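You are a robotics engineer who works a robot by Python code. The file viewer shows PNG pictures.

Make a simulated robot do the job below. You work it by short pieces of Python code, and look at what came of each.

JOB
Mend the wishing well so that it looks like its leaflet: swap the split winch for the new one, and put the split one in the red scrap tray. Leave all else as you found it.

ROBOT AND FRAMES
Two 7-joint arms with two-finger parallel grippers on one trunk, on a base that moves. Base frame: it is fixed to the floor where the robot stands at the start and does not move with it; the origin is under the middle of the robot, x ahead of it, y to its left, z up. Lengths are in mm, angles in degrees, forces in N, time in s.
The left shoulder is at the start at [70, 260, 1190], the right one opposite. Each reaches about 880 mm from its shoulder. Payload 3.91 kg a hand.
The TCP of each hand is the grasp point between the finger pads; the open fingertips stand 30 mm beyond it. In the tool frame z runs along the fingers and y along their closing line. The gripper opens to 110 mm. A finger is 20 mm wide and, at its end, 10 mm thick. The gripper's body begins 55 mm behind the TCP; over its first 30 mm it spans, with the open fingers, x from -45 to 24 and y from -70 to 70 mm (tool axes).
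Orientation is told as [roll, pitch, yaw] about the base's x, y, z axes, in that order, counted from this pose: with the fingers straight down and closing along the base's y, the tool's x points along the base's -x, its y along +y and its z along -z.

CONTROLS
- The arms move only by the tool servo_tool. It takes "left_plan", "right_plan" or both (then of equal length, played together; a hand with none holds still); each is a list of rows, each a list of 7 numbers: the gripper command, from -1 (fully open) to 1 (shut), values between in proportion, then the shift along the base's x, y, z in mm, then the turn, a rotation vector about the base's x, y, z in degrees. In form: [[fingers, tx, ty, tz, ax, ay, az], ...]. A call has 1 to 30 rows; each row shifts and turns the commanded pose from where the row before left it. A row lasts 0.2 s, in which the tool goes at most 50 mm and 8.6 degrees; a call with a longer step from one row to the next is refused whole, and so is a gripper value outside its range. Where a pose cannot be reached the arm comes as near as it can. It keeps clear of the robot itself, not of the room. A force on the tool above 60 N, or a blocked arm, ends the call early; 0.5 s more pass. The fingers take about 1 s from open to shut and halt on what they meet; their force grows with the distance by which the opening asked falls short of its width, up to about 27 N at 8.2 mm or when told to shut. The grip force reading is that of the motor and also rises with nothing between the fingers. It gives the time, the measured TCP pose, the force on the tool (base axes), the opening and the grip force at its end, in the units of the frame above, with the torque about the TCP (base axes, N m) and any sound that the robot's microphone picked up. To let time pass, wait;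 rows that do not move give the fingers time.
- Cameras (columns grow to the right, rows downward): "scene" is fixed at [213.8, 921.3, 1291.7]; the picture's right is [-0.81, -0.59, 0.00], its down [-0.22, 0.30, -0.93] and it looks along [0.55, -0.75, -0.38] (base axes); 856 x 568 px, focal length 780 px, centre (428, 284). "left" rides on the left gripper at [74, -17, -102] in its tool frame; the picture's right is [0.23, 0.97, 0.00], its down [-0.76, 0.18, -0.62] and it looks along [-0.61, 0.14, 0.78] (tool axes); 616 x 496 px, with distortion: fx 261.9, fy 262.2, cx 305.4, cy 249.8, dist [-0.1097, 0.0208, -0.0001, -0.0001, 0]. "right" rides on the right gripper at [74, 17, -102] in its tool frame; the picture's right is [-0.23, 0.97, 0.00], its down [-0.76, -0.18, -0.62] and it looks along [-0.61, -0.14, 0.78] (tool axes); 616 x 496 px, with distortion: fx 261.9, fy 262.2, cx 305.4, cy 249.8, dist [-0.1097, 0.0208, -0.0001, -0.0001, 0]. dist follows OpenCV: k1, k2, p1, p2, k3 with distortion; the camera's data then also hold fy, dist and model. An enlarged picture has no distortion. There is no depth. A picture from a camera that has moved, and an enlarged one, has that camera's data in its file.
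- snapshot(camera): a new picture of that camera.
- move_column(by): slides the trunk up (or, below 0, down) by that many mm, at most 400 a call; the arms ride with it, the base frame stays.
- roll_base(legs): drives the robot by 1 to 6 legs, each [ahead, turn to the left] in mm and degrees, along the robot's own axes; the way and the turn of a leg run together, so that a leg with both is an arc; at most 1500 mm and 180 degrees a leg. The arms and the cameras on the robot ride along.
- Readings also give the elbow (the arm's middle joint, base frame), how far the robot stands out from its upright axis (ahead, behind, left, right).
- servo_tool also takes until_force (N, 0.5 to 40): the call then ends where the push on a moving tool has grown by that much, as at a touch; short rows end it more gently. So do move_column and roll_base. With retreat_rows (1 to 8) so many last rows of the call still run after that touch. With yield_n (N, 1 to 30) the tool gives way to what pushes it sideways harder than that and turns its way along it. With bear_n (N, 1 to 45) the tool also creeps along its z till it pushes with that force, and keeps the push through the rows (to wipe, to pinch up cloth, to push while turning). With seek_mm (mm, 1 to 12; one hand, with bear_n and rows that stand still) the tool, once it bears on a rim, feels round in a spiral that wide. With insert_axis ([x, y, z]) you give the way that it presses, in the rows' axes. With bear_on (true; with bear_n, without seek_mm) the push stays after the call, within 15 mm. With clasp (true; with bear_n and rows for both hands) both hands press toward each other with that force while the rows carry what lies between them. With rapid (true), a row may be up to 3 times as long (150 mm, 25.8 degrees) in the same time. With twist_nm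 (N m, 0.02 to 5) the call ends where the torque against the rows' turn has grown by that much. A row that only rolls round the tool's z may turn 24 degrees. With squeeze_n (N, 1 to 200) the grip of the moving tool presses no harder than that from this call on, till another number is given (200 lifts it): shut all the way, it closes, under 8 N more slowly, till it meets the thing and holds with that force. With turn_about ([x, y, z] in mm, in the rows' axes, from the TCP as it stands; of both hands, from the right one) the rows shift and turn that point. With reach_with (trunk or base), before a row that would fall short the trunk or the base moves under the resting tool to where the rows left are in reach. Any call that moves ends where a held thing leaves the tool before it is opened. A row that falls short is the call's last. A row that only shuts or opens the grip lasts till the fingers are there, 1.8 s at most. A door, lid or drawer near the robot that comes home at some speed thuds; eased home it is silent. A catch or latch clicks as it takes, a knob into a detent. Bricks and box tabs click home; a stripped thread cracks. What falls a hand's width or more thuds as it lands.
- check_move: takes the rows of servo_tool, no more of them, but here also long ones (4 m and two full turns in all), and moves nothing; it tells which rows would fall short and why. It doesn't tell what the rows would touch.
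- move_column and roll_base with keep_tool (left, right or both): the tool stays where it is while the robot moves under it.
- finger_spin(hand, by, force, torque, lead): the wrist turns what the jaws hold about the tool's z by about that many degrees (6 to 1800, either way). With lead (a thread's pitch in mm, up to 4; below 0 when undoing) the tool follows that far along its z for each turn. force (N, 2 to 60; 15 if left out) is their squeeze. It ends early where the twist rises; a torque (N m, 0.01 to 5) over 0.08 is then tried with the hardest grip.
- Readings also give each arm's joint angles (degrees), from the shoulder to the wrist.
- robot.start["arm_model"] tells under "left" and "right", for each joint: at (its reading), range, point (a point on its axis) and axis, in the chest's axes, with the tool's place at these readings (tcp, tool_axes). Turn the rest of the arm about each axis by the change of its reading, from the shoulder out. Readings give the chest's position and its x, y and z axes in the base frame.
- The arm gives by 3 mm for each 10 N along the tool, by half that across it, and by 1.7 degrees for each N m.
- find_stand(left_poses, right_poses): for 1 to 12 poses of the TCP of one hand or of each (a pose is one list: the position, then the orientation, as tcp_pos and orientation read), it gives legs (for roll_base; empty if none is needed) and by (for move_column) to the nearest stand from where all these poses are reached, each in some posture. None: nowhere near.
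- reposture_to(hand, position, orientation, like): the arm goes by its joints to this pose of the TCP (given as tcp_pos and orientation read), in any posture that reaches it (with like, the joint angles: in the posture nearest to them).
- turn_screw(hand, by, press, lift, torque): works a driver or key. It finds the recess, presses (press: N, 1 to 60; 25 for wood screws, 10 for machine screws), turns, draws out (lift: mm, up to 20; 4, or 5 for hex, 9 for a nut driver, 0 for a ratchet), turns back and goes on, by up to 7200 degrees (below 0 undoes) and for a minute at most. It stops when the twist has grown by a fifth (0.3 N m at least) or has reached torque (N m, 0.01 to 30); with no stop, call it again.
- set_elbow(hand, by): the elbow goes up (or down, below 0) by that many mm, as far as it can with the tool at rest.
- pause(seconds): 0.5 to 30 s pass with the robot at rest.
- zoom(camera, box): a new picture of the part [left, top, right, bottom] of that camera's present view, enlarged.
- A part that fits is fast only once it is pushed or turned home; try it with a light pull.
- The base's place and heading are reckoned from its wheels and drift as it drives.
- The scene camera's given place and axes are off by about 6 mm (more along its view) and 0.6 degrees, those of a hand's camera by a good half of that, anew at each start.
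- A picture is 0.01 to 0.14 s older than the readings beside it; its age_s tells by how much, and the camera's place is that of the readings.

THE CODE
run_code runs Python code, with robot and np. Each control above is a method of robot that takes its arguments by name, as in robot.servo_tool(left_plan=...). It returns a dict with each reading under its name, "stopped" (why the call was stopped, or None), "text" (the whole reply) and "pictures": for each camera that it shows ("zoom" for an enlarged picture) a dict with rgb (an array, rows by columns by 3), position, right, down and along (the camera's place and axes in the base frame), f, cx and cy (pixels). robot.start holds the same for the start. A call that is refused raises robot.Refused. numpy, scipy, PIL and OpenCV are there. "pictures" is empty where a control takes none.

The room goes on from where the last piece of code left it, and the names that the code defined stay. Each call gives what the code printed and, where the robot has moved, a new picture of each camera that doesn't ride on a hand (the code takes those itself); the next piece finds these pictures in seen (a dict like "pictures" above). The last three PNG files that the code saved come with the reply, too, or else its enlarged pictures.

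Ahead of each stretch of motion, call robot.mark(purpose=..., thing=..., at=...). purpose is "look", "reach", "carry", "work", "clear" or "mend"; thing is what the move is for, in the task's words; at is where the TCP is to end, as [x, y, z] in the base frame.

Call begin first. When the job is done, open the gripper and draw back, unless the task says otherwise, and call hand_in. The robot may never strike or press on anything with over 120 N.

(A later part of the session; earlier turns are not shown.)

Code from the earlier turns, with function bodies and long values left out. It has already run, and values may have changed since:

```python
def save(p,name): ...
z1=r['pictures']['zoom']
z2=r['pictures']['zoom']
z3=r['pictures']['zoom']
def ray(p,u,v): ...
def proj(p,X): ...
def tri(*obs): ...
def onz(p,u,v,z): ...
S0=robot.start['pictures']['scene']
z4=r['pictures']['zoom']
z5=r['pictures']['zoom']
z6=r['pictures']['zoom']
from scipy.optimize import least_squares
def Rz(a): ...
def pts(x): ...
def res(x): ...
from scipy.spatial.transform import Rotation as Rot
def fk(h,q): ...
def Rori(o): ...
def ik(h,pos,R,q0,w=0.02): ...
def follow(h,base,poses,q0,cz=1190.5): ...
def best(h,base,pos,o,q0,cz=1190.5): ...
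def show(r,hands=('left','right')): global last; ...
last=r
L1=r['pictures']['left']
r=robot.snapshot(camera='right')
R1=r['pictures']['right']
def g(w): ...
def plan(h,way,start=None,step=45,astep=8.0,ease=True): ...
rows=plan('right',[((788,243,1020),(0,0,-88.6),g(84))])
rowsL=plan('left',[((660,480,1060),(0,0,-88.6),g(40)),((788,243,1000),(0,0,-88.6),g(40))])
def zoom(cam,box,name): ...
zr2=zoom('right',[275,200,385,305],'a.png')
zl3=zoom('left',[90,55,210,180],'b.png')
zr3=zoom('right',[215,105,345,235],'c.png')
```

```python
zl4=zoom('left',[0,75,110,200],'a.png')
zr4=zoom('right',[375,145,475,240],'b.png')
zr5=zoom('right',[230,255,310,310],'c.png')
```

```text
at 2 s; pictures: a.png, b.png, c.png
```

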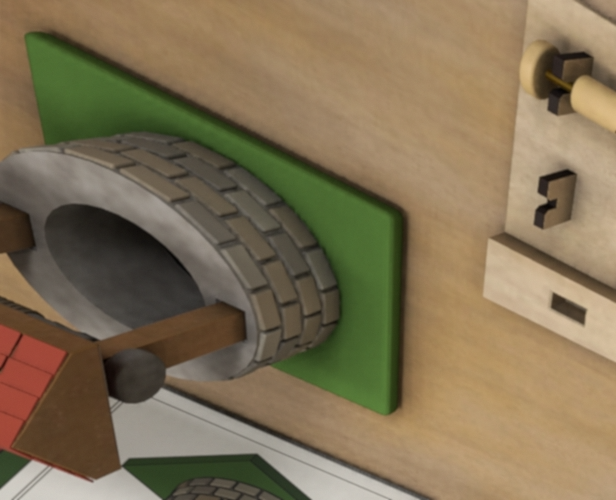

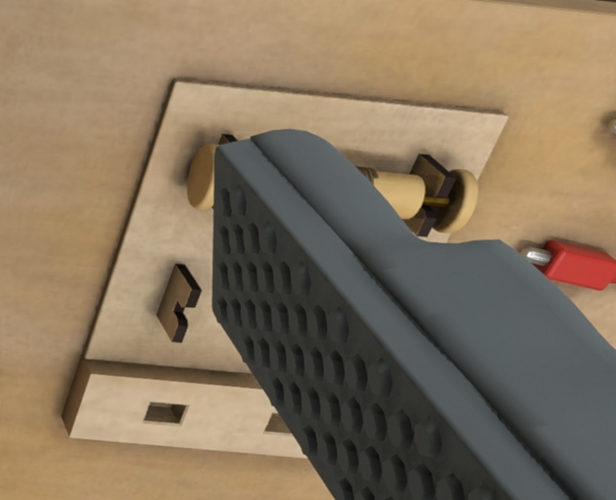

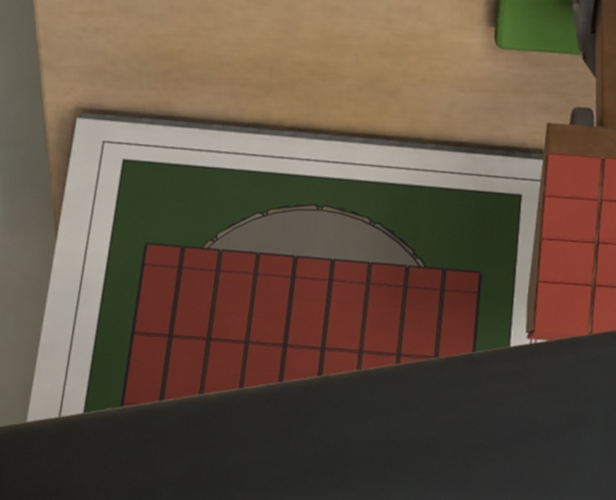

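```python
print('roof x-y+ bot',tri((zr2,474,337),(zl4,98,343)),tri((zr2,474,337),(z4,341,391)))
print('roof x-y+ top',tri((zr2,478,355),(zl4,68,352)),tri((zr2,478,355),(z4,341,341)))
print('roof x-y- bot',tri((zr2,169,314),(z4,688,213)))
print('roof x-y- top',tri((zr2,167,333),(z4,688,168)))
print('apex y-',tri((zr2,160,445),(z4,570,25)))
print('post y+ base',tri((zr2,398,243),(zl4,245,311)),tri((zr2,398,243),(z5,343,208)))
print('plate x-y-',tri((zr4,174,81),(zl3,194,35)),tri((zr4,174,81),(z3,791,270)),tri((zl3,194,35),(z3,791,270)))
print('plate x-y+',tri((zr4,507,116),(zl3,495,215)),tri((zr4,507,116),(z3,497,530)),tri((zl3,495,215),(z3,497,530)))
print('blk x+y-',tri((zr4,70,437),(zl3,146,354)),tri((zr4,70,437),(z3,367,60)),tri((zl3,146,354),(z3,367,60)))
print('sock-',tri((zr4,165,412),(zl3,232,368)),tri((zr4,165,412),(z3,323,135)),tri((zl3,232,368),(z3,323,135)))
print('tray',[onz(zr3,u,v,824) for u,v in [(158,207),(347,222),(332,462),(172,449)]])
```

```text
roof x-y+ bot (array([758.7, 298.9, 937.8]), [0.9, 0.9]) (array([758.9, 299. , 936.1]), [1.9, 1.9])
roof x-y+ top (array([758.6, 298.5, 947.4]), [0.6, 0.6]) (array([758.7, 298.6, 945.8]), [1.7, 1.7])
roof x-y- bot (array([760.6, 190.5, 935.9]), [1.5, 1.5])
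roof x-y- top (array([760.9, 189.9, 945.3]), [1.5, 1.5])
apex y- (array([789.8, 190.7, 970. ]), [1.9, 1.9])
post y+ base (array([779.4, 286.4, 861.5]), [0.7, 0.7]) (array([778.7, 286.1, 860.7]), [1.8, 1.8])
plate x-y- (array([605.3, 348.5, 809. ]), [0.7, 0.7]) (array([603.9, 349. , 805.9]), [1.6, 1.6]) (array([608.1, 342.9, 799.7]), [1.3, 1.3])
plate x-y+ (array([602.7, 467.6, 810.6]), [0.3, 0.3]) (array([601.7, 469. , 806.5]), [2.5, 2.5]) (array([604.6, 464.4, 800.5]), [1.3, 1.3])
blk x+y- (array([743. , 350.5, 821.4]), [0.8, 0.8]) (array([743.4, 351. , 818.1]), [2.2, 2.2]) (array([747. , 345.8, 812.7]), [0.8, 0.8])
sock- (array([728. , 385. , 820.8]), [0.3, 0.3]) (array([728. , 385.6, 817.9]), [2.0, 2.0]) (array([731.5, 381.2, 813. ]), [1.0, 1.0])
tray [array([630.5,  71.9, 824. ]), array([627.9, 156.4, 824. ]), array([757.5, 157.8, 824. ]), array([758.6,  72.9, 824. ])]
at 2 s; pictures: none, as the robot has not moved
```

```python
robot.mark(purpose='reach',thing='wishing well roof',at=[788,245,1012])
rows=plan('right',[((788,245,1012),(0,0,-88.8),g(84))])
r=robot.servo_tool(right_plan=rows); show(r)
R2=robot.snapshot(camera='right')['pictures']['right']; save(R2,'a.png')
```

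```text
t 5.4 stopped None
left [526.9, 618.1, 1148.2] [0.1, 0.0, 19.6] F [1.2, 0.6, -0.6] T [-0.01, -0.03, 0.02] w 110.0 g 0.1 q [-21.2, 136.7, 22.9, 107.4, -68.7, 38.5, 133.4]
right [788.8, 247.7, 1011.2] [-0.1, 0.2, -88.7] F [-1.0, -0.6, -0.7] T [0.01, 0.0, 0.01] w 83.7 g 0.0 q [112.5, -8.1, -115.5, 70.3, -69.9, 30.6, -82.8]
at 5 s; pictures: scene, a.png
```

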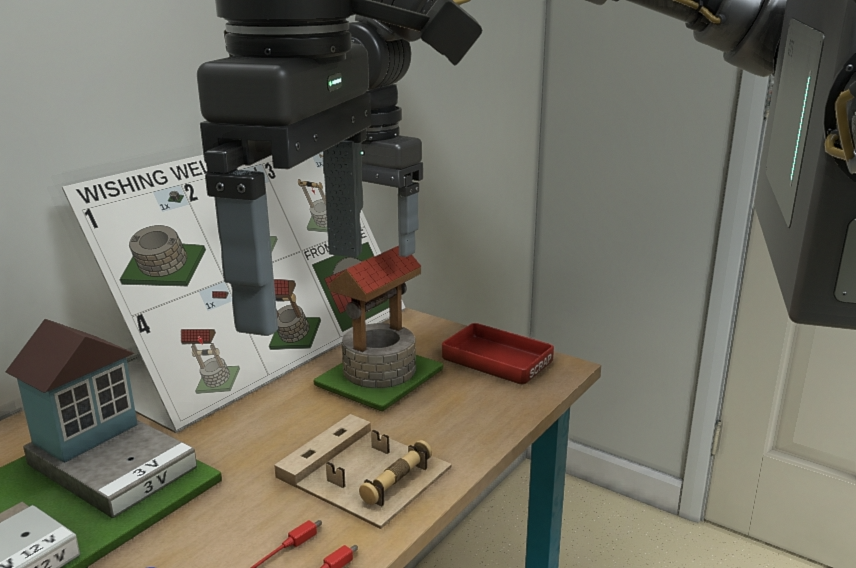

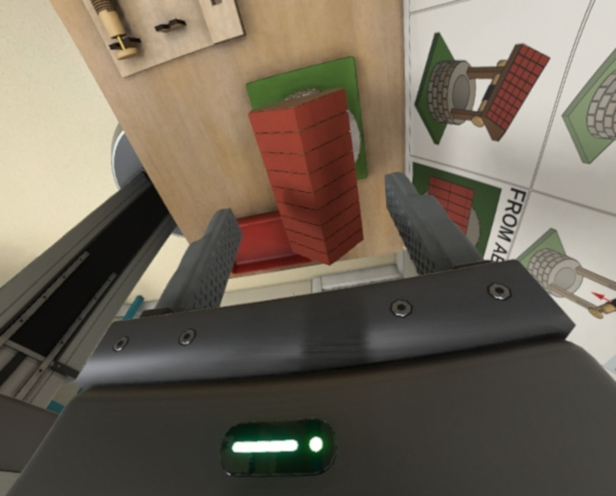

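```python
stR2=dict(last)
zr6=zoom('right',[205,70,420,280],'a.png')
zr7=zoom('right',[195,190,265,255],'b.png')
zr8=zoom('right',[365,155,435,220],'c.png')
print(last['text'])
```

```text
time: 5.4
left_tcp_pos: [526.9, 618.1, 1148.2]
left_orientation: [0.1, 0.0, 19.6]
left_wrist_force: [1.2, 0.6, -0.6]
left_wrist_torque: [-0.01, -0.03, 0.02]
left_gripper_width: 110.0
left_grip_force: 0.1
left_joint angles: [-21.2, 136.7, 22.9, 107.4, -68.7, 38.5, 133.4]
left_elbow: [276.6, 592.5, 1446.4]
right_tcp_pos: [788.8, 247.7, 1011.2]
right_orientation: [-0.1, 0.2, -88.7]
right_wrist_force: [-1.0, -0.6, -0.7]
right_wrist_torque: [0.01, 0.0, 0.01]
right_gripper_width: 83.7
right_grip_force: 0.0
right_joint angles: [112.5, -8.1, -115.5, 70.3, -69.9, 30.6, -82.8]
right_elbow: [715.3, 12.4, 1318.2]
right joints allow a turn about the tool's z of: [260.0, -110.0]
trunk travel left (down, up): [-700.0, 240.0]
robot x, y, heading: [259.5, 44.7, 19.6]
stands out: [627.0, 284.0, 594.0, 324.0]
chest position: [263.7, 44.2, 1191.7]
chest axes: [[0.942, 0.3357, 0.0002], [-0.3357, 0.942, -0.0001], [-0.0002, 0.0, 1.0]]
at 5 s; pictures: a.png, b.png, c.png
```

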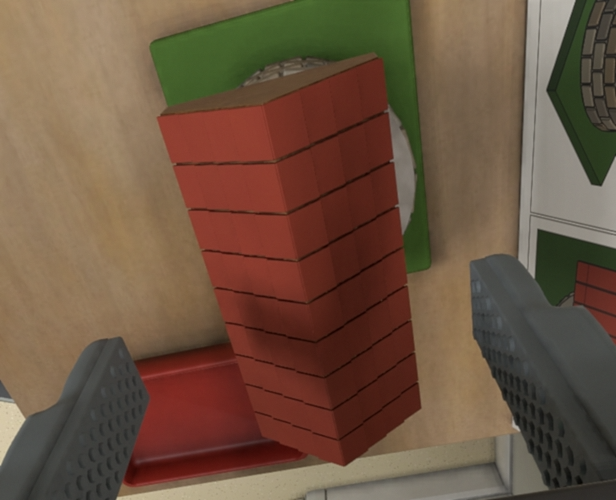

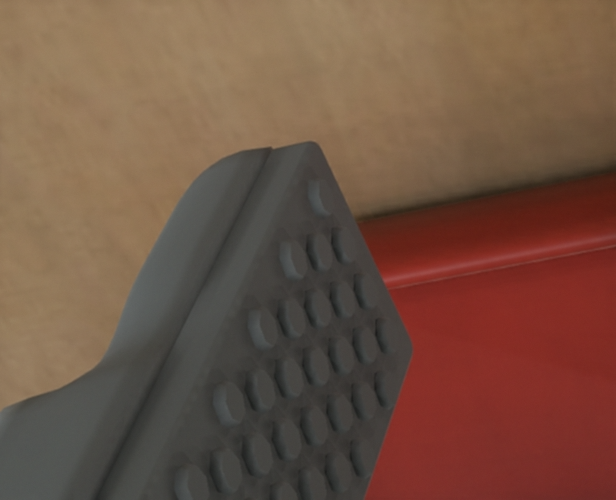

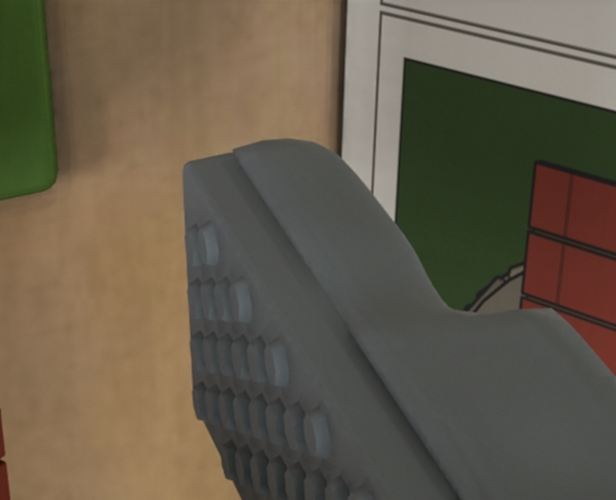

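```python
def toolpose(st,h): return np.array(st[h+'_tcp_pos'],float),Rori(st[h+'_orientation'])
pT,RT=toolpose(stR2,'right'); w=83.7
for p,X,uv in [(zr7,(9,-w/2,30),(316,142)),(zr7,(-9,-w/2,30),(412,350)),(zr8,(9,w/2,30),(184,163)),(zr8,(-9,w/2,30),(194,412))]:
    o,d=ray(p,*uv); o=RT.T@(o-pT); d=RT.T@d
    print(proj(p,pT+RT@np.array(X)).round(0),uv,'at z30',(o+d*(30-o[2])/d[2]).round(2))
# bundle adjustment
OBS={}
def add(name,*obs): OBS.setdefault(name,[]).extend(obs)
CAM={}
def cam(p,c): CAM[id(p)]=c
for p in (z1,z2,z3,z4,z5,z6,S0): cam(p,'scene')
for p in (zr2,zr3,zr4,zr5,zr6,zr7,zr8,R1,R2): cam(p,'right')
for p in (zl3,zl4,L1): cam(p,'left')
add('roof x-y+ bot',(zr2,474,337),(zl4,98,343),(z4,341,391))
add('roof x-y+ top',(zr2,478,355),(zl4,68,352),(z4,341,340),(zr6,159,116))
add('roof x-y- bot',(zr2,169,314),(z4,688,213))
add('roof x-y- top',(zr2,167,333),(z4,688,167),(zr6,264,436))
add('apex y-',(zr2,161,446),(z4,571,23),(zr6,344,466))
add('apex y+',(z4,218,186),(zr6,265,105),(zl4,12,449))
add('roof x+y+ top',(z4,109,273),(zr6,381,57))
add('post y+ base',(zr2,398,243),(zl4,245,311),(z5,343,208))
add('post y- base',(zr2,224,229),(z5,546,87))
add('plate x-y-',(zr4,174,81),(zl3,194,35),(z3,791,270))
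add('plate x-y+',(zr4,507,116),(zl3,495,215),(z3,497,530))
add('blk x+y-',(zr4,70,437),(zl3,146,354),(z3,367,60))
add('blk x+y+',(zl3,407,484),(z3,47,273))
add('sock-',(zr4,165,412),(zl3,232,368),(z3,323,135))
add('sock+',(zl3,342,423),(z3,191,225))
add('table corner',(zr3,96,51),(S0,601,365))
FING=[]  # (pic, state, hand, sx, sy, u, v)
FING+=[(zr7,stR2,'right',1,-1,316,142),(zr7,stR2,'right',-1,-1,412,350),(zr8,stR2,'right',1,1,184,163),(zr8,stR2,'right',-1,1,194,412)]
DEL={c:np.zeros(6) for c in ('scene','left','right')}
def corr(p,d=None):
    if d is None: d=DEL[CAM[id(p)]]
    Rn=np.stack([p['right'],p['down'],p['along']],1); Rc=Rn@Rot.from_rotvec(d[3:],degrees=True).as_matrix()
    q={k:v for k,v in p.items() if k!='rgb'}
    q.update(position=np.array(p['position'])+Rn@d[:3],right=Rc[:,0],down=Rc[:,1],along=Rc[:,2]); return q
def BA(verbose=True):
    global PT,FP
    ks=list(OBS); X0=[tri(*OBS[k])[0] for k in ks]
    cs=['scene','left','right']; sig={'scene':[8,8,10,.7,.7,.7],'left':[3,3,4,.35,.35,.35],'right':[3,3,4,.35,.35,.35]}
    def f(x,lab=None):
        D={c:x[6*i:6*i+6] for i,c in enumerate(cs)}; r=[]; cache={}
        def C(p):
            if id(p) not in cache: cache[id(p)]=corr(p,D[CAM[id(p)]])
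            return cache[id(p)]
        for c in cs: r+=list(D[c]/sig[c])
        hw,tz,go=x[18:21]; r+=[(hw-8.5)/1.5,(tz-30)/0.7,go/1.0]
        for i,k in enumerate(ks):
            X=x[21+3*i:24+3*i]
            for p,u,v in OBS[k]:
                dist=np.linalg.norm(X-p['position']); s=np.hypot(1.5,0.4*p['f']/dist)
                e=proj(C(p),X)[0]-[u,v]; r+=list(e/s)
                if lab is not None: lab.append((k,CAM[id(p)],(e*dist/p['f']).round(1)))
        for p,st,h,sx,sy,u,v in FING:
            pT,RT=toolpose(st,h); X=pT+RT@np.array([sx*hw,sy*(st[h+'_gripper_width']/2+go),tz])
            e=proj(C(p),X)[0]-[u,v]; s=0.3*p['f']/145; r+=list(e/s)
            if lab is not None: lab.append(('finger',h,(e*145/p['f']).round(1)))
        return np.array(r)
    s=least_squares(f,np.r_[np.zeros(18),8.5,30,0,np.ravel(X0)],loss='soft_l1')
    for i,c in enumerate(cs): DEL[c]=s.x[6*i:6*i+6]; print(c,DEL[c].round(2))
    FP=s.x[18:21]; print('finger',FP.round(2))
    PT={k:s.x[21+3*i:24+3*i] for i,k in enumerate(ks)}
    lab=[];f(s.x,lab)
    if verbose:
        for k in ks: print(k,PT[k].round(1),[(c[0],e.tolist()) for kk,c,e in lab if kk==k])
        print([e.tolist() for kk,c,e in lab if kk=='finger'])
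BA()
```

```text
[[326. 146.]] (316, 142) at z30 [  9.54 -42.45  30.  ]
[[414. 334.]] (412, 350) at z30 [-10.46 -42.59  30.  ]
[[125. 183.]] (184, 163) at z30 [ 9.54 46.1  30.  ]
[[139. 396.]] (194, 412) at z30 [-11.47  46.    30.  ]
scene [-2.92 -1.26  0.88 -0.13 -0.    0.14]
left [ 1.    0.29  0.92 -0.05  0.03  0.01]
right [-1.26 -1.    4.92  0.   -0.16 -0.24]
finger [ 9.87 29.89  0.92]
roof x-y+ bot [762.5 297.1 932.5] [('r', [-0.1, -0.1]), ('l', [0.3, 0.5]), ('s', [0.3, -0.1])]
roof x-y+ top [762.5 296.5 942.3] [('r', [-0.3, 0.4]), ('l', [0.2, 0.1]), ('s', [0.4, -0.0]), ('r', [-0.1, -0.2])]
roof x-y- bot [764.3 188.7 932.3] [('r', [0.0, 0.0]), ('s', [0.0, 0.0])]
roof x-y- top [764.5 188.2 942. ] [('r', [0.0, 0.1]), ('s', [0.1, -0.0]), ('r', [0.1, -0.2])]
apex y- [792.9 189.5 967. ] [('r', [0.1, -0.7]), ('s', [-0.2, -0.1]), ('r', [0.1, 0.2])]
apex y+ [791.7 296.8 966. ] [('s', [-0.2, -0.1]), ('r', [0.0, -0.1]), ('l', [-0.1, -0.8])]
roof x+y+ top [819.7 297.4 942.1] [('s', [-0.2, 0.0]), ('r', [-0.1, 0.1])]
post y+ base [783.  284.5 856.3] [('r', [0.3, -0.0]), ('l', [-1.1, -0.0]), ('s', [-0.2, 0.3])]
post y- base [784.1 212.  856.8] [('r', [0.1, 0.4]), ('s', [0.1, 0.1])]
plate x-y- [608.2 346.6 801.2] [('r', [-0.0, 0.5]), ('l', [0.3, -1.0]), ('s', [-0.1, -0.0])]
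plate x-y+ [605.8 466.9 801.2] [('r', [0.0, -0.6]), ('l', [-0.4, 0.1]), ('s', [-0.3, -0.0])]
blk x+y- [747.5 348.9 813.5] [('r', [-0.1, -0.4]), ('l', [0.3, 0.6]), ('s', [0.1, -0.2])]
blk x+y+ [746.8 468.7 812.6] [('l', [0.0, 0.1]), ('s', [0.0, 0.0])]
sock- [732.3 383.7 813.2] [('r', [0.0, 0.2]), ('l', [-0.0, -0.1]), ('s', [0.1, 0.1])]
sock+ [731.7 433.7 813.2] [('l', [0.0, 0.3]), ('s', [0.1, 0.0])]
table corner [577.4  40.9 797.5] [('r', [-0.0, -0.1]), ('s', [-1.3, -0.3])]
[[-0.1, -0.1], [0.2, 0.2], [-0.0, 0.2], [0.0, -0.3]]
at 5 s; pictures: none, as the robot has not moved
```

```python
robot.mark(purpose='reach',thing='wishing well roof',at=[792.2,243.2,953])
rows=plan('right',[((792.2,243.2,985),(0,0,-89.1),g(76),28),((792.2,243.2,953),(0,0,-89.1),g(76),16)])
r=robot.servo_tool(right_plan=rows); show(r); stR3=dict(r)
R3=robot.snapshot(camera='right')['pictures']['right']; cam(R3,'right'); save(R3,'a.png')
zr9=zoom('right',[170,40,450,300],'b.png'); cam(zr9,'right')
```

```text
t 6.7 stopped None
left [527.2, 618.3, 1148.0] [0.1, 0.0, 19.6] F [0.6, 0.6, -0.3] T [0.0, 0.05, 0.0] w 110.0 g 0.1 q [-21.2, 136.7, 22.9, 107.4, -68.7, 38.5, 133.4]
right [793.2, 241.9, 952.1] [0.2, -0.3, -89.2] F [0.0, -0.1, -0.9] T [-0.03, -0.03, 0.0] w 76.0 g 0.0 q [106.6, -7.8, -117.6, 70.8, -66.9, 24.9, -81.5]
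at 7 s; pictures: scene, a.png, b.png
```

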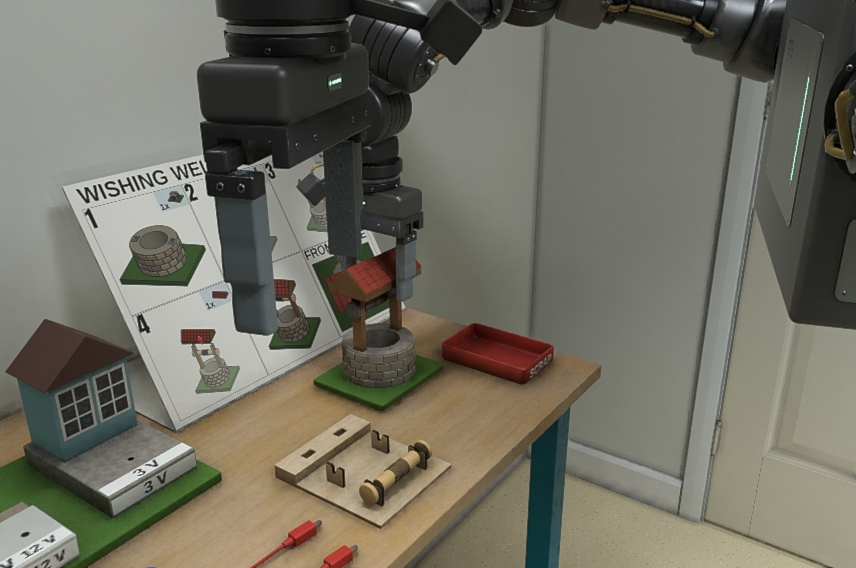

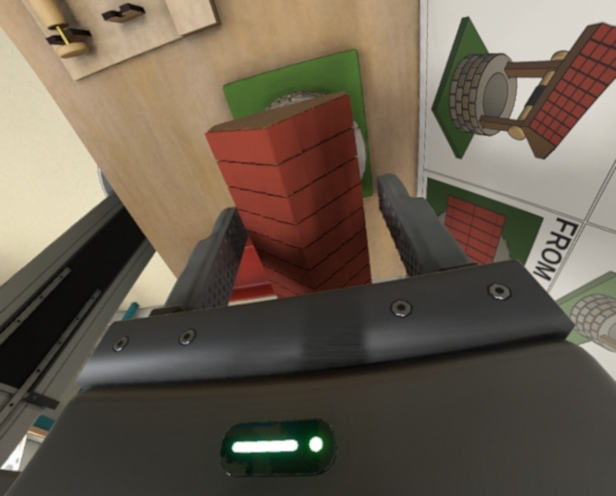

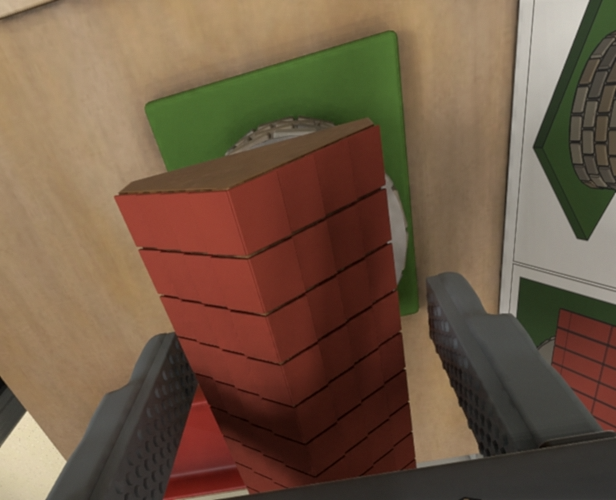

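```python
add('roof x-y+ top',(zr9,114,196)); add('apex y+',(zr9,228,190)); add('roof x+y+ top',(zr9,379,125))
BA()
c=corr(zr9)
print([onz(c,u,v,942.2) for u,v in [(114,196),(175,331),(192,368),(245,485),(379,125),(402,330),(415,462)]])
pT,RT=toolpose(stR3,'right'); print('pad faces at roof height',pT+RT@[0,38,15],pT+RT@[0,-38,15])
```

```text
scene [-2.3   0.76  0.54 -0.13  0.02 -0.03]
left [ 0.43 -1.09  2.42  0.12  0.08  0.01]
right [-0.73 -0.52  7.19  0.31 -0.33 -0.39]
finger [ 9.7  29.81  0.29]
roof x-y+ bot [762.1 296.2 929.8] [('r', [-0.1, 0.0]), ('l', [0.3, 0.5]), ('s', [0.4, -0.1])]
roof x-y+ top [761.7 296.  939.9] [('r', [0.2, 0.4]), ('l', [0.3, 0.0]), ('s', [0.5, -0.0]), ('r', [-0.6, -0.6]), ('r', [1.1, 0.4])]
roof x-y- bot [763.8 188.  930. ] [('r', [-0.0, -0.0]), ('s', [-0.0, -0.0])]
roof x-y- top [764.1 187.4 939.7] [('r', [-0.1, 0.1]), ('s', [0.0, -0.0]), ('r', [-0.1, -0.3])]
apex y- [792.6 188.8 964.7] [('r', [-0.1, -0.5]), ('s', [-0.2, -0.2]), ('r', [-0.1, 0.0])]
apex y+ [790.8 296.5 963.7] [('s', [-0.1, -0.1]), ('r', [-0.9, -0.9]), ('l', [0.0, -0.7]), ('r', [0.7, 0.5])]
roof x+y+ top [819.2 297.  939.5] [('s', [-0.2, 0.0]), ('r', [-0.6, -0.4]), ('r', [0.2, 0.8])]
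post y+ base [782.4 283.4 853.3] [('r', [0.3, 0.1]), ('l', [-1.1, -0.0]), ('s', [-0.1, 0.4])]
post y- base [783.5 211.  854.1] [('r', [0.1, 0.5]), ('s', [0.2, 0.1])]
plate x-y- [607.4 345.3 798.3] [('r', [-0.1, 0.3]), ('l', [0.3, -1.0]), ('s', [-0.2, -0.0])]
plate x-y+ [605.1 465.5 797.8] [('r', [0.0, -0.7]), ('l', [-0.5, 0.0]), ('s', [-0.4, -0.0])]
blk x+y- [747.  347.6 810.2] [('r', [-0.1, -0.2]), ('l', [0.3, 0.6]), ('s', [0.2, -0.1])]
blk x+y+ [746.3 467.7 809.1] [('l', [0.0, 0.2]), ('s', [0.1, 0.0])]
sock- [731.8 382.4 809.8] [('r', [0.1, 0.4]), ('l', [-0.1, -0.1]), ('s', [0.1, 0.2])]
sock+ [731.1 432.6 809.8] [('l', [0.0, 0.3]), ('s', [0.1, 0.0])]
table corner [577.   39.5 795.5] [('r', [-0.0, -0.2]), ('s', [-1.9, -0.3])]
[[-0.1, -0.2], [0.1, 0.1], [-0.0, 0.2], [0.0, -0.2]]
[array([761.9, 296.8, 942.2]), array([762.6, 263.4, 942.2]), array([762.9, 251.7, 942.2]), array([763.9, 203.6, 942.2]), array([818.8, 297.9, 942.2]), array([819.8, 251.5, 942.2]), array([820.4, 202.8, 942.2])]
pad faces at roof height [831.24950597 242.35345381 937.23293994] [755.25739651 241.29094566 936.96765406]
at 7 s; pictures: none, as the robot has not moved
```

```python
robot.mark(purpose='reach',thing='wishing well roof',at=[791.4,242.5,952])
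r=robot.servo_tool(right_plan=[[g(68),-1.8,0.6,0,0,0,0.1],[1,0,0,0,0,0,0],[1,0,0,0,0,0,0],[1,0,0,0,0,0,0]],squeeze_n=18); show(r,['right']); stR4=dict(r)
R4=robot.snapshot(camera='right')['pictures']['right']; cam(R4,'right')
zr10=zoom('right',[170,40,450,300],'a.png'); cam(zr10,'right')
z7=zoom('scene',[300,225,460,415],'b.png'); cam(z7,'scene')
```

```text
t 8.9 stopped None
right [791.9, 243.2, 952.8] [0.2, -0.3, -89.2] F [0.4, 0.1, 0.5] T [0.01, -0.03, 0.03] w 55.9 g 17.1 q [106.6, -7.7, -117.3, 71.4, -67.0, 24.6, -81.1]
  >> left_mean force: [0.18, 0.13, 0.06]
  >> right_mean force: [-0.05, 0.2, 0.69]
at 9 s; pictures: scene, a.png, b.png
```

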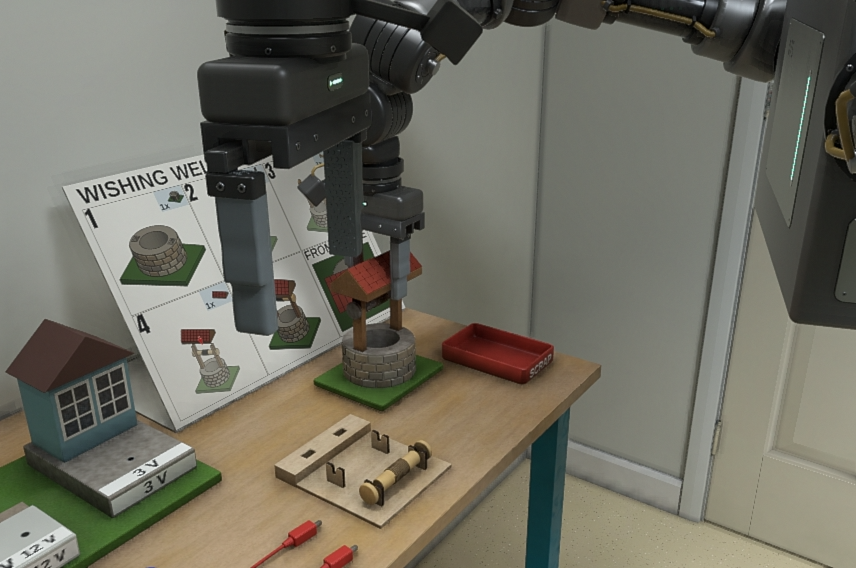

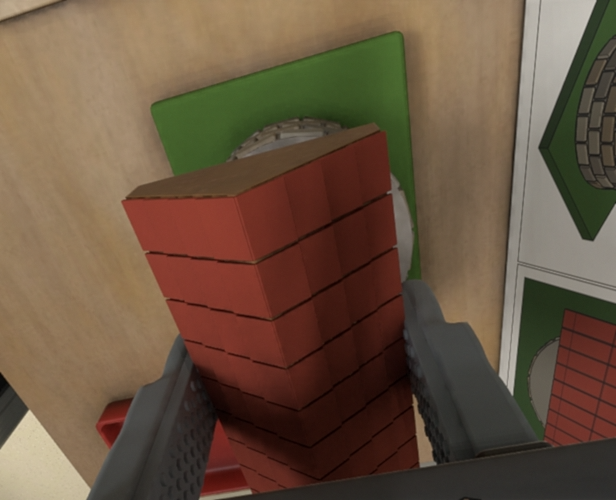

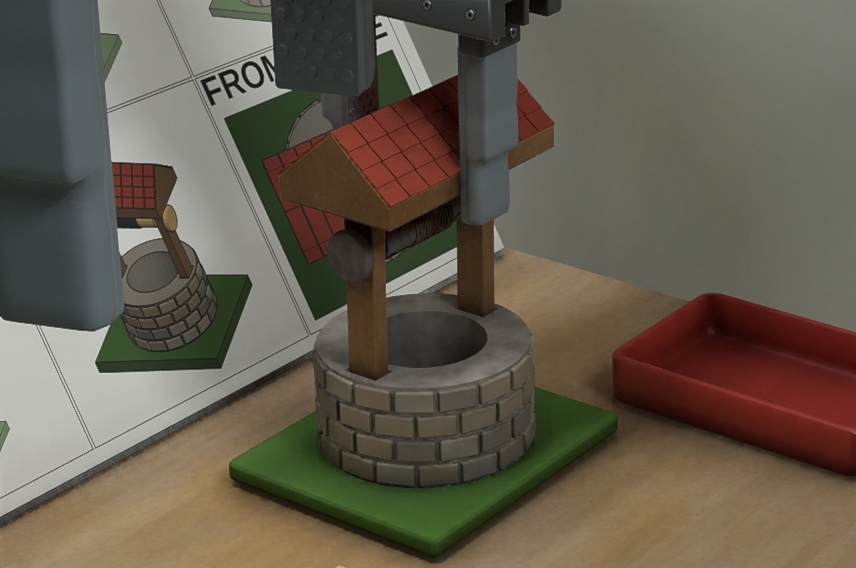

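```python
robot.mark(purpose='carry',thing='wishing well roof',at=[791.9,243.2,990])
r=robot.servo_tool(right_plan=[[1,0,0,2,0,0,0]]*4,until_force=10); show(r,['right']); stR5=dict(r)
z8=zoom('scene',[300,225,460,415],'b.png'); cam(z8,'scene')
```

```text
t 10.1 stopped None
right [791.4, 243.1, 960.7] [0.2, -0.3, -89.2] F [0.1, -0.1, -0.2] T [0.02, 0.02, 0.01] w 55.9 g 16.8 q [107.4, -7.8, -117.1, 71.1, -67.5, 25.5, -81.4]
at 10 s; pictures: scene, b.png
```

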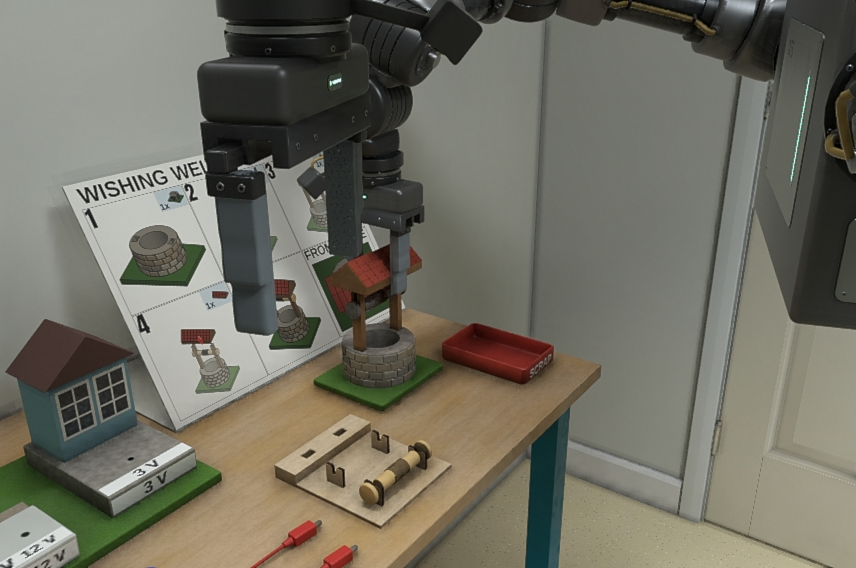

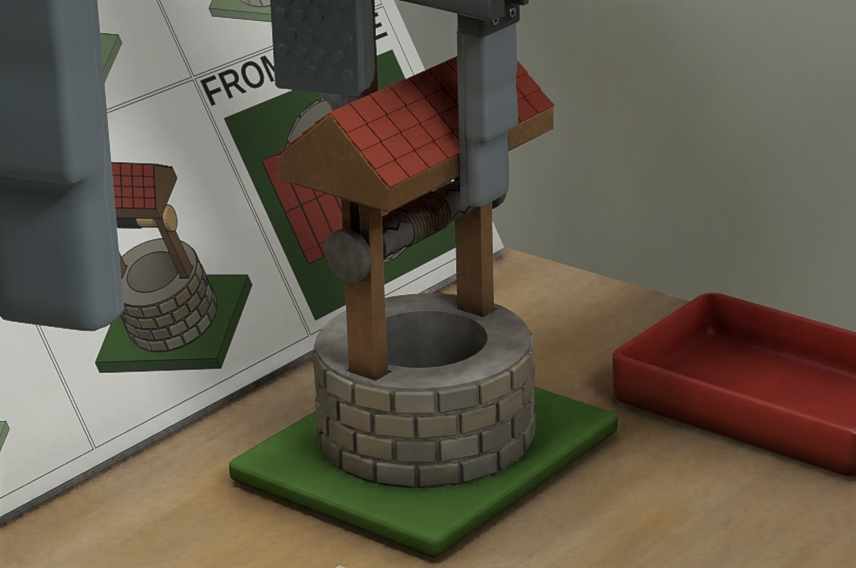

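```python
r=robot.servo_tool(right_plan=[[1,0,0,4,0,0,0],[1,0,0,6,0,0,0],[1,0,0,10,0,0,0],[1,0,0,12,0,0,0]]); show(r,['right']); stR6=dict(r)
z9=zoom('scene',[320,215,440,350],'a.png'); cam(z9,'scene')
zl5=zoom('left',[0,75,110,200],'b.png'); cam(zl5,'left')
zr11=zoom('right',[170,40,450,300],'c.png'); cam(zr11,'right')
```

```text
t 11.4 stopped None
right [789.5, 242.0, 992.6] [0.2, -0.3, -89.2] F [0.4, -0.3, 0.1] T [0.0, 0.0, 0.02] w 55.9 g 16.1 q [110.6, -7.5, -115.8, 71.4, -69.3, 28.1, -81.8]
at 11 s; pictures: scene, a.png, b.png, c.png
```

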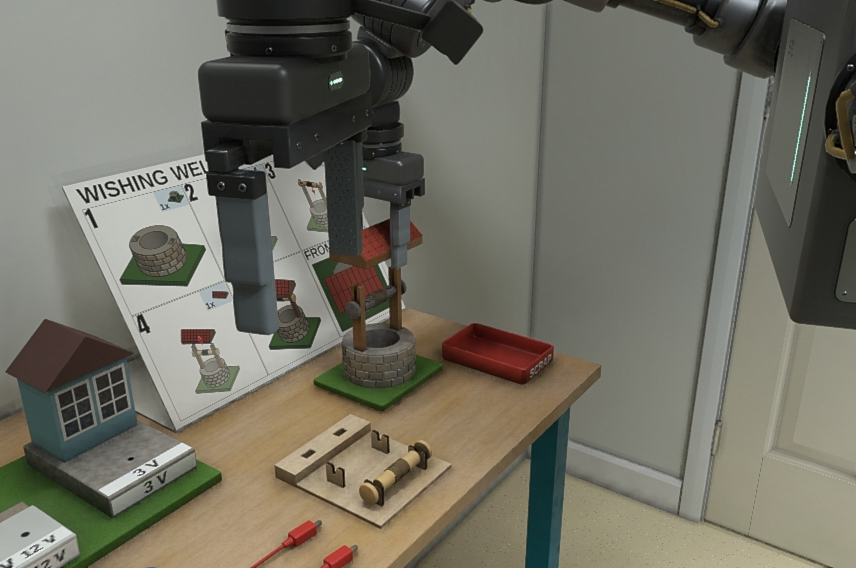

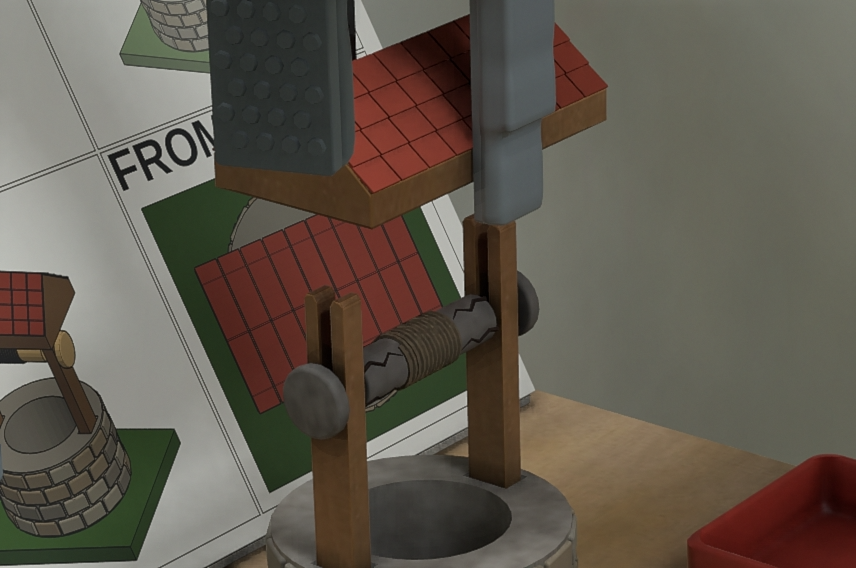

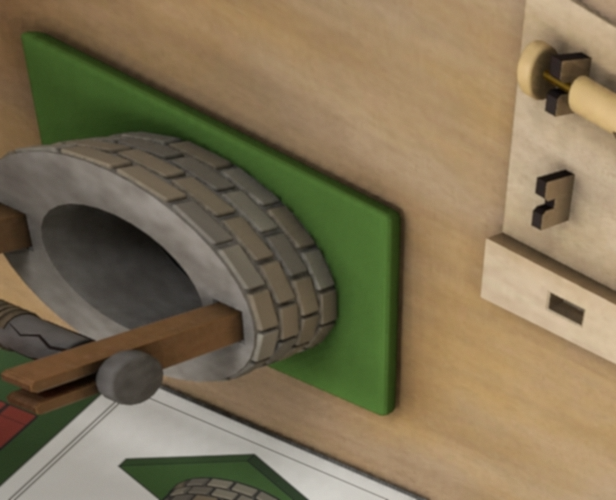

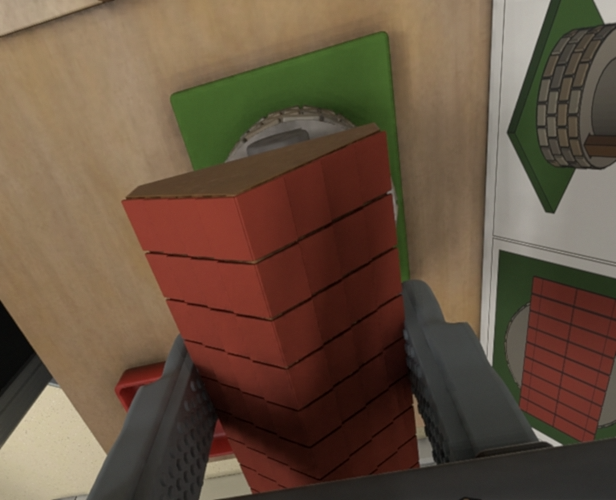

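```python
for s_ in (stR3,stR4,stR5,stR6): print(s_['chest position'],s_['chest axes'][2],s_['left_tcp_pos'],s_['robot x, y, heading'])
robot.mark(purpose='carry',thing='wishing well roof',at=[765,-115,1020])
rows=plan('right',[((786,225,1005),(0.2,-0.3,-89.2),1,22),((765,-95,1020),(0.2,-0.3,-89.2),1,42),((765,-115,1020),(0.2,-0.3,-89.2),1,20)])
c=robot.check_move(right_plan=rows)['text']; print(c)
if 'every row' in c:
    r=robot.servo_tool(right_plan=rows); show(r); print(r['chest position'],r['right_elbow'])
    z10=zoom('scene',[320,245,440,350],'a.png'); cam(z10,'scene')
```

```text
[264.1, 44.4, 1191.7] [0.0001, 0.0002, 1.0] [527.2, 618.3, 1148.0] [259.5, 44.7, 19.6]
[264.0, 44.5, 1191.7] [0.0, 0.0003, 1.0] [527.2, 618.4, 1148.0] [259.5, 44.7, 19.6]
[264.1, 44.4, 1191.7] [0.0001, 0.0003, 1.0] [527.2, 618.4, 1148.0] [259.5, 44.7, 19.6]
[264.0, 44.4, 1191.7] [0.0, 0.0003, 1.0] [527.1, 618.4, 1148.0] [259.5, 44.7, 19.6]
every row is in reach
t 14.5 stopped None
left [526.9, 618.2, 1148.7] [0.1, 0.0, 19.6] F [-0.8, 0.3, 0.1] T [-0.01, -0.01, 0.01] w 110.0 g 0.1 q [-21.1, 136.9, 22.9, 107.2, -68.9, 38.8, 133.2]
right [766.8, -113.1, 1020.8] [0.0, -0.2, -89.3] F [0.5, 0.1, 0.1] T [-0.03, 0.0, 0.02] w 55.9 g 16.9 q [126.8, 46.4, -121.4, 128.2, -72.4, 17.1, -83.7]
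[262.7, 43.3, 1189.2] [720.7, -341.6, 1345.2]
at 15 s; pictures: scene, a.png
```

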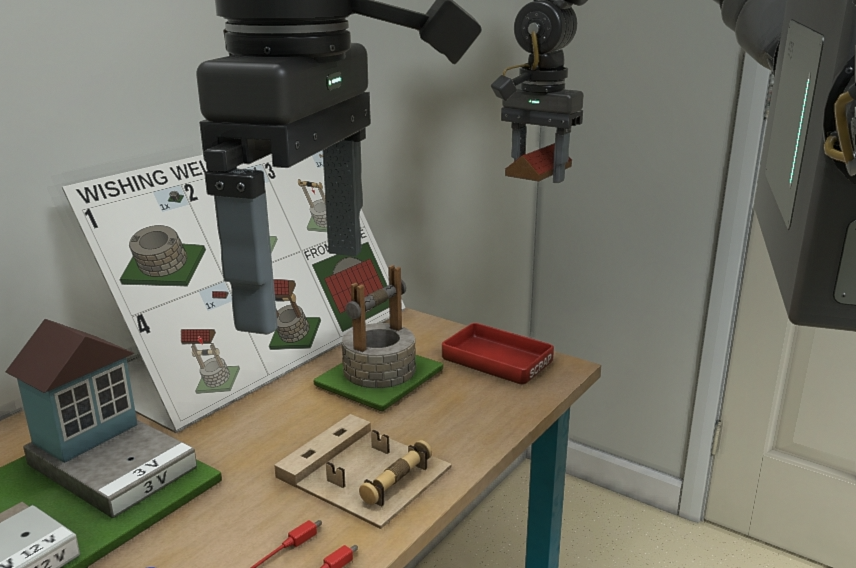

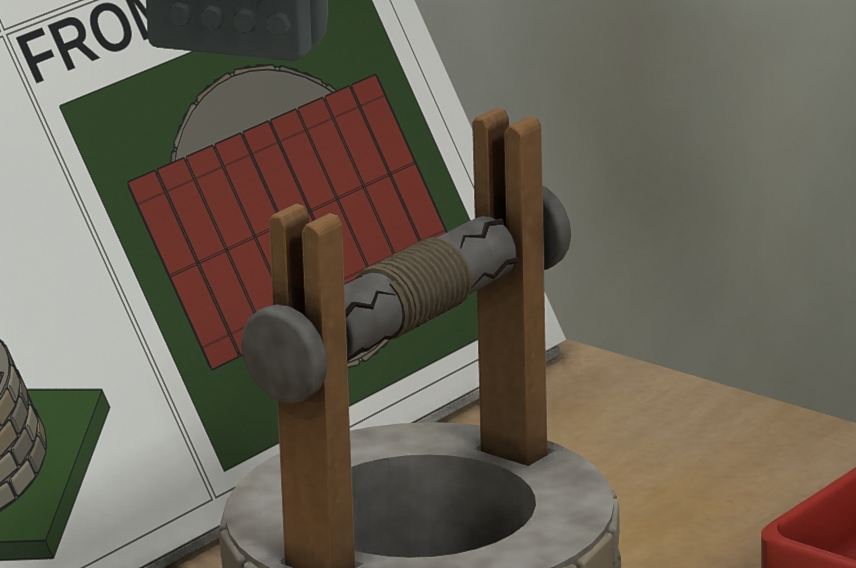

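```python
base=(262.7,43.3,19.6)
q1,e,el=best('left',base,(660,440,1060),(0,0,-89),[120,20,-115,90,-70,20,50]); print(q1.round(0),e,el)
robot.mark(purpose='reach',thing='split winch',at=[660,440,1060])
try:
    r=robot.reposture_to(hand='left',position=[660,440,1060],orientation=[0,0,-89],like=q1.round(1).tolist()); show(r); print(r['left_elbow']); stL2=dict(r)
    L2=robot.snapshot(camera='left')['pictures']['left']; cam(L2,'left'); save(L2,'a.png')
except robot.Refused as ex: print('refused',ex)
```

```text
[ 123.   31. -116.  107.  -74.   24.   55.] 0.002908493480326416 [ 458.56854647  569.82010203 1364.59837183]
t 19.9 stopped None
left [660.0, 440.4, 1061.4] [-0.1, -0.1, -88.7] F [-0.7, 0.0, -0.6] T [-0.03, -0.01, 0.0] w 110.0 g 0.0 q [122.6, 31.1, -114.5, 107.1, -75.6, 24.5, 54.7]
right [766.9, -113.3, 1020.7] [0.0, -0.2, -89.3] F [-0.6, 0.3, -1.1] T [0.01, -0.06, 0.02] w 55.9 g 16.1 q [127.3, 46.2, -122.3, 128.2, -71.7, 17.1, -83.7]
[458.8, 569.3, 1358.9]
at 20 s; pictures: scene, a.png
```

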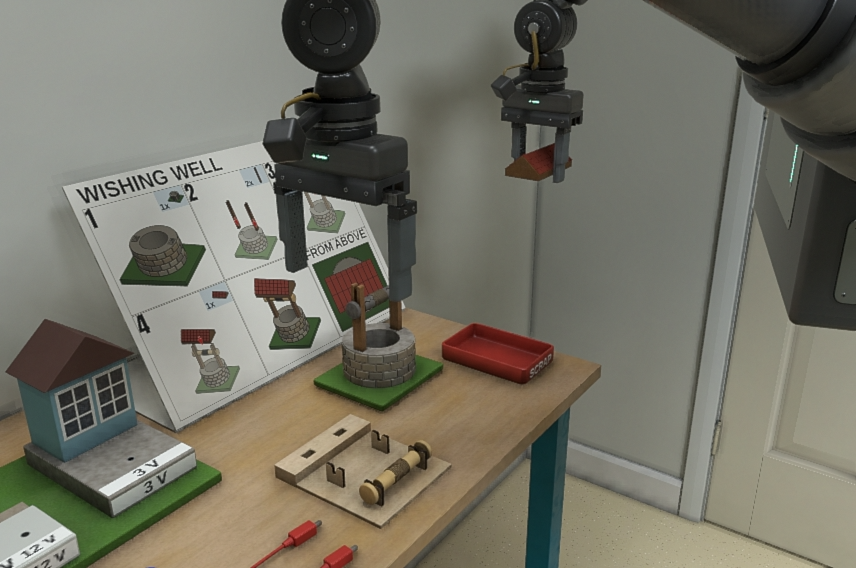

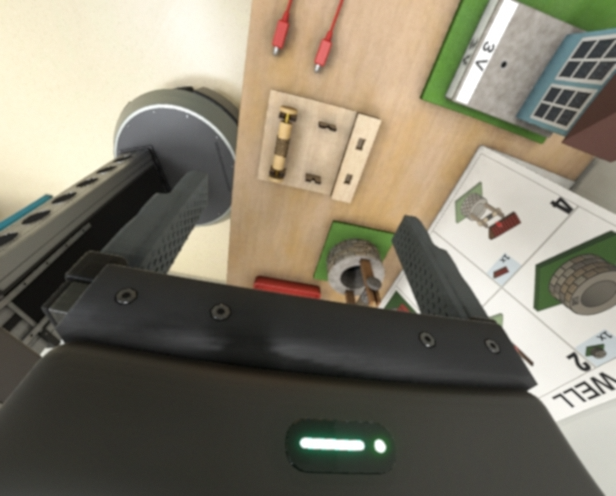

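```python
zl6=zoom('left',[250,85,390,205],'a.png'); cam(zl6,'left')
zl7=zoom('left',[165,155,235,230],'b.png'); cam(zl7,'left')
zl8=zoom('left',[320,200,435,310],'c.png'); cam(zl8,'left')
```

```text
at 20 s; pictures: a.png, b.png, c.png
```

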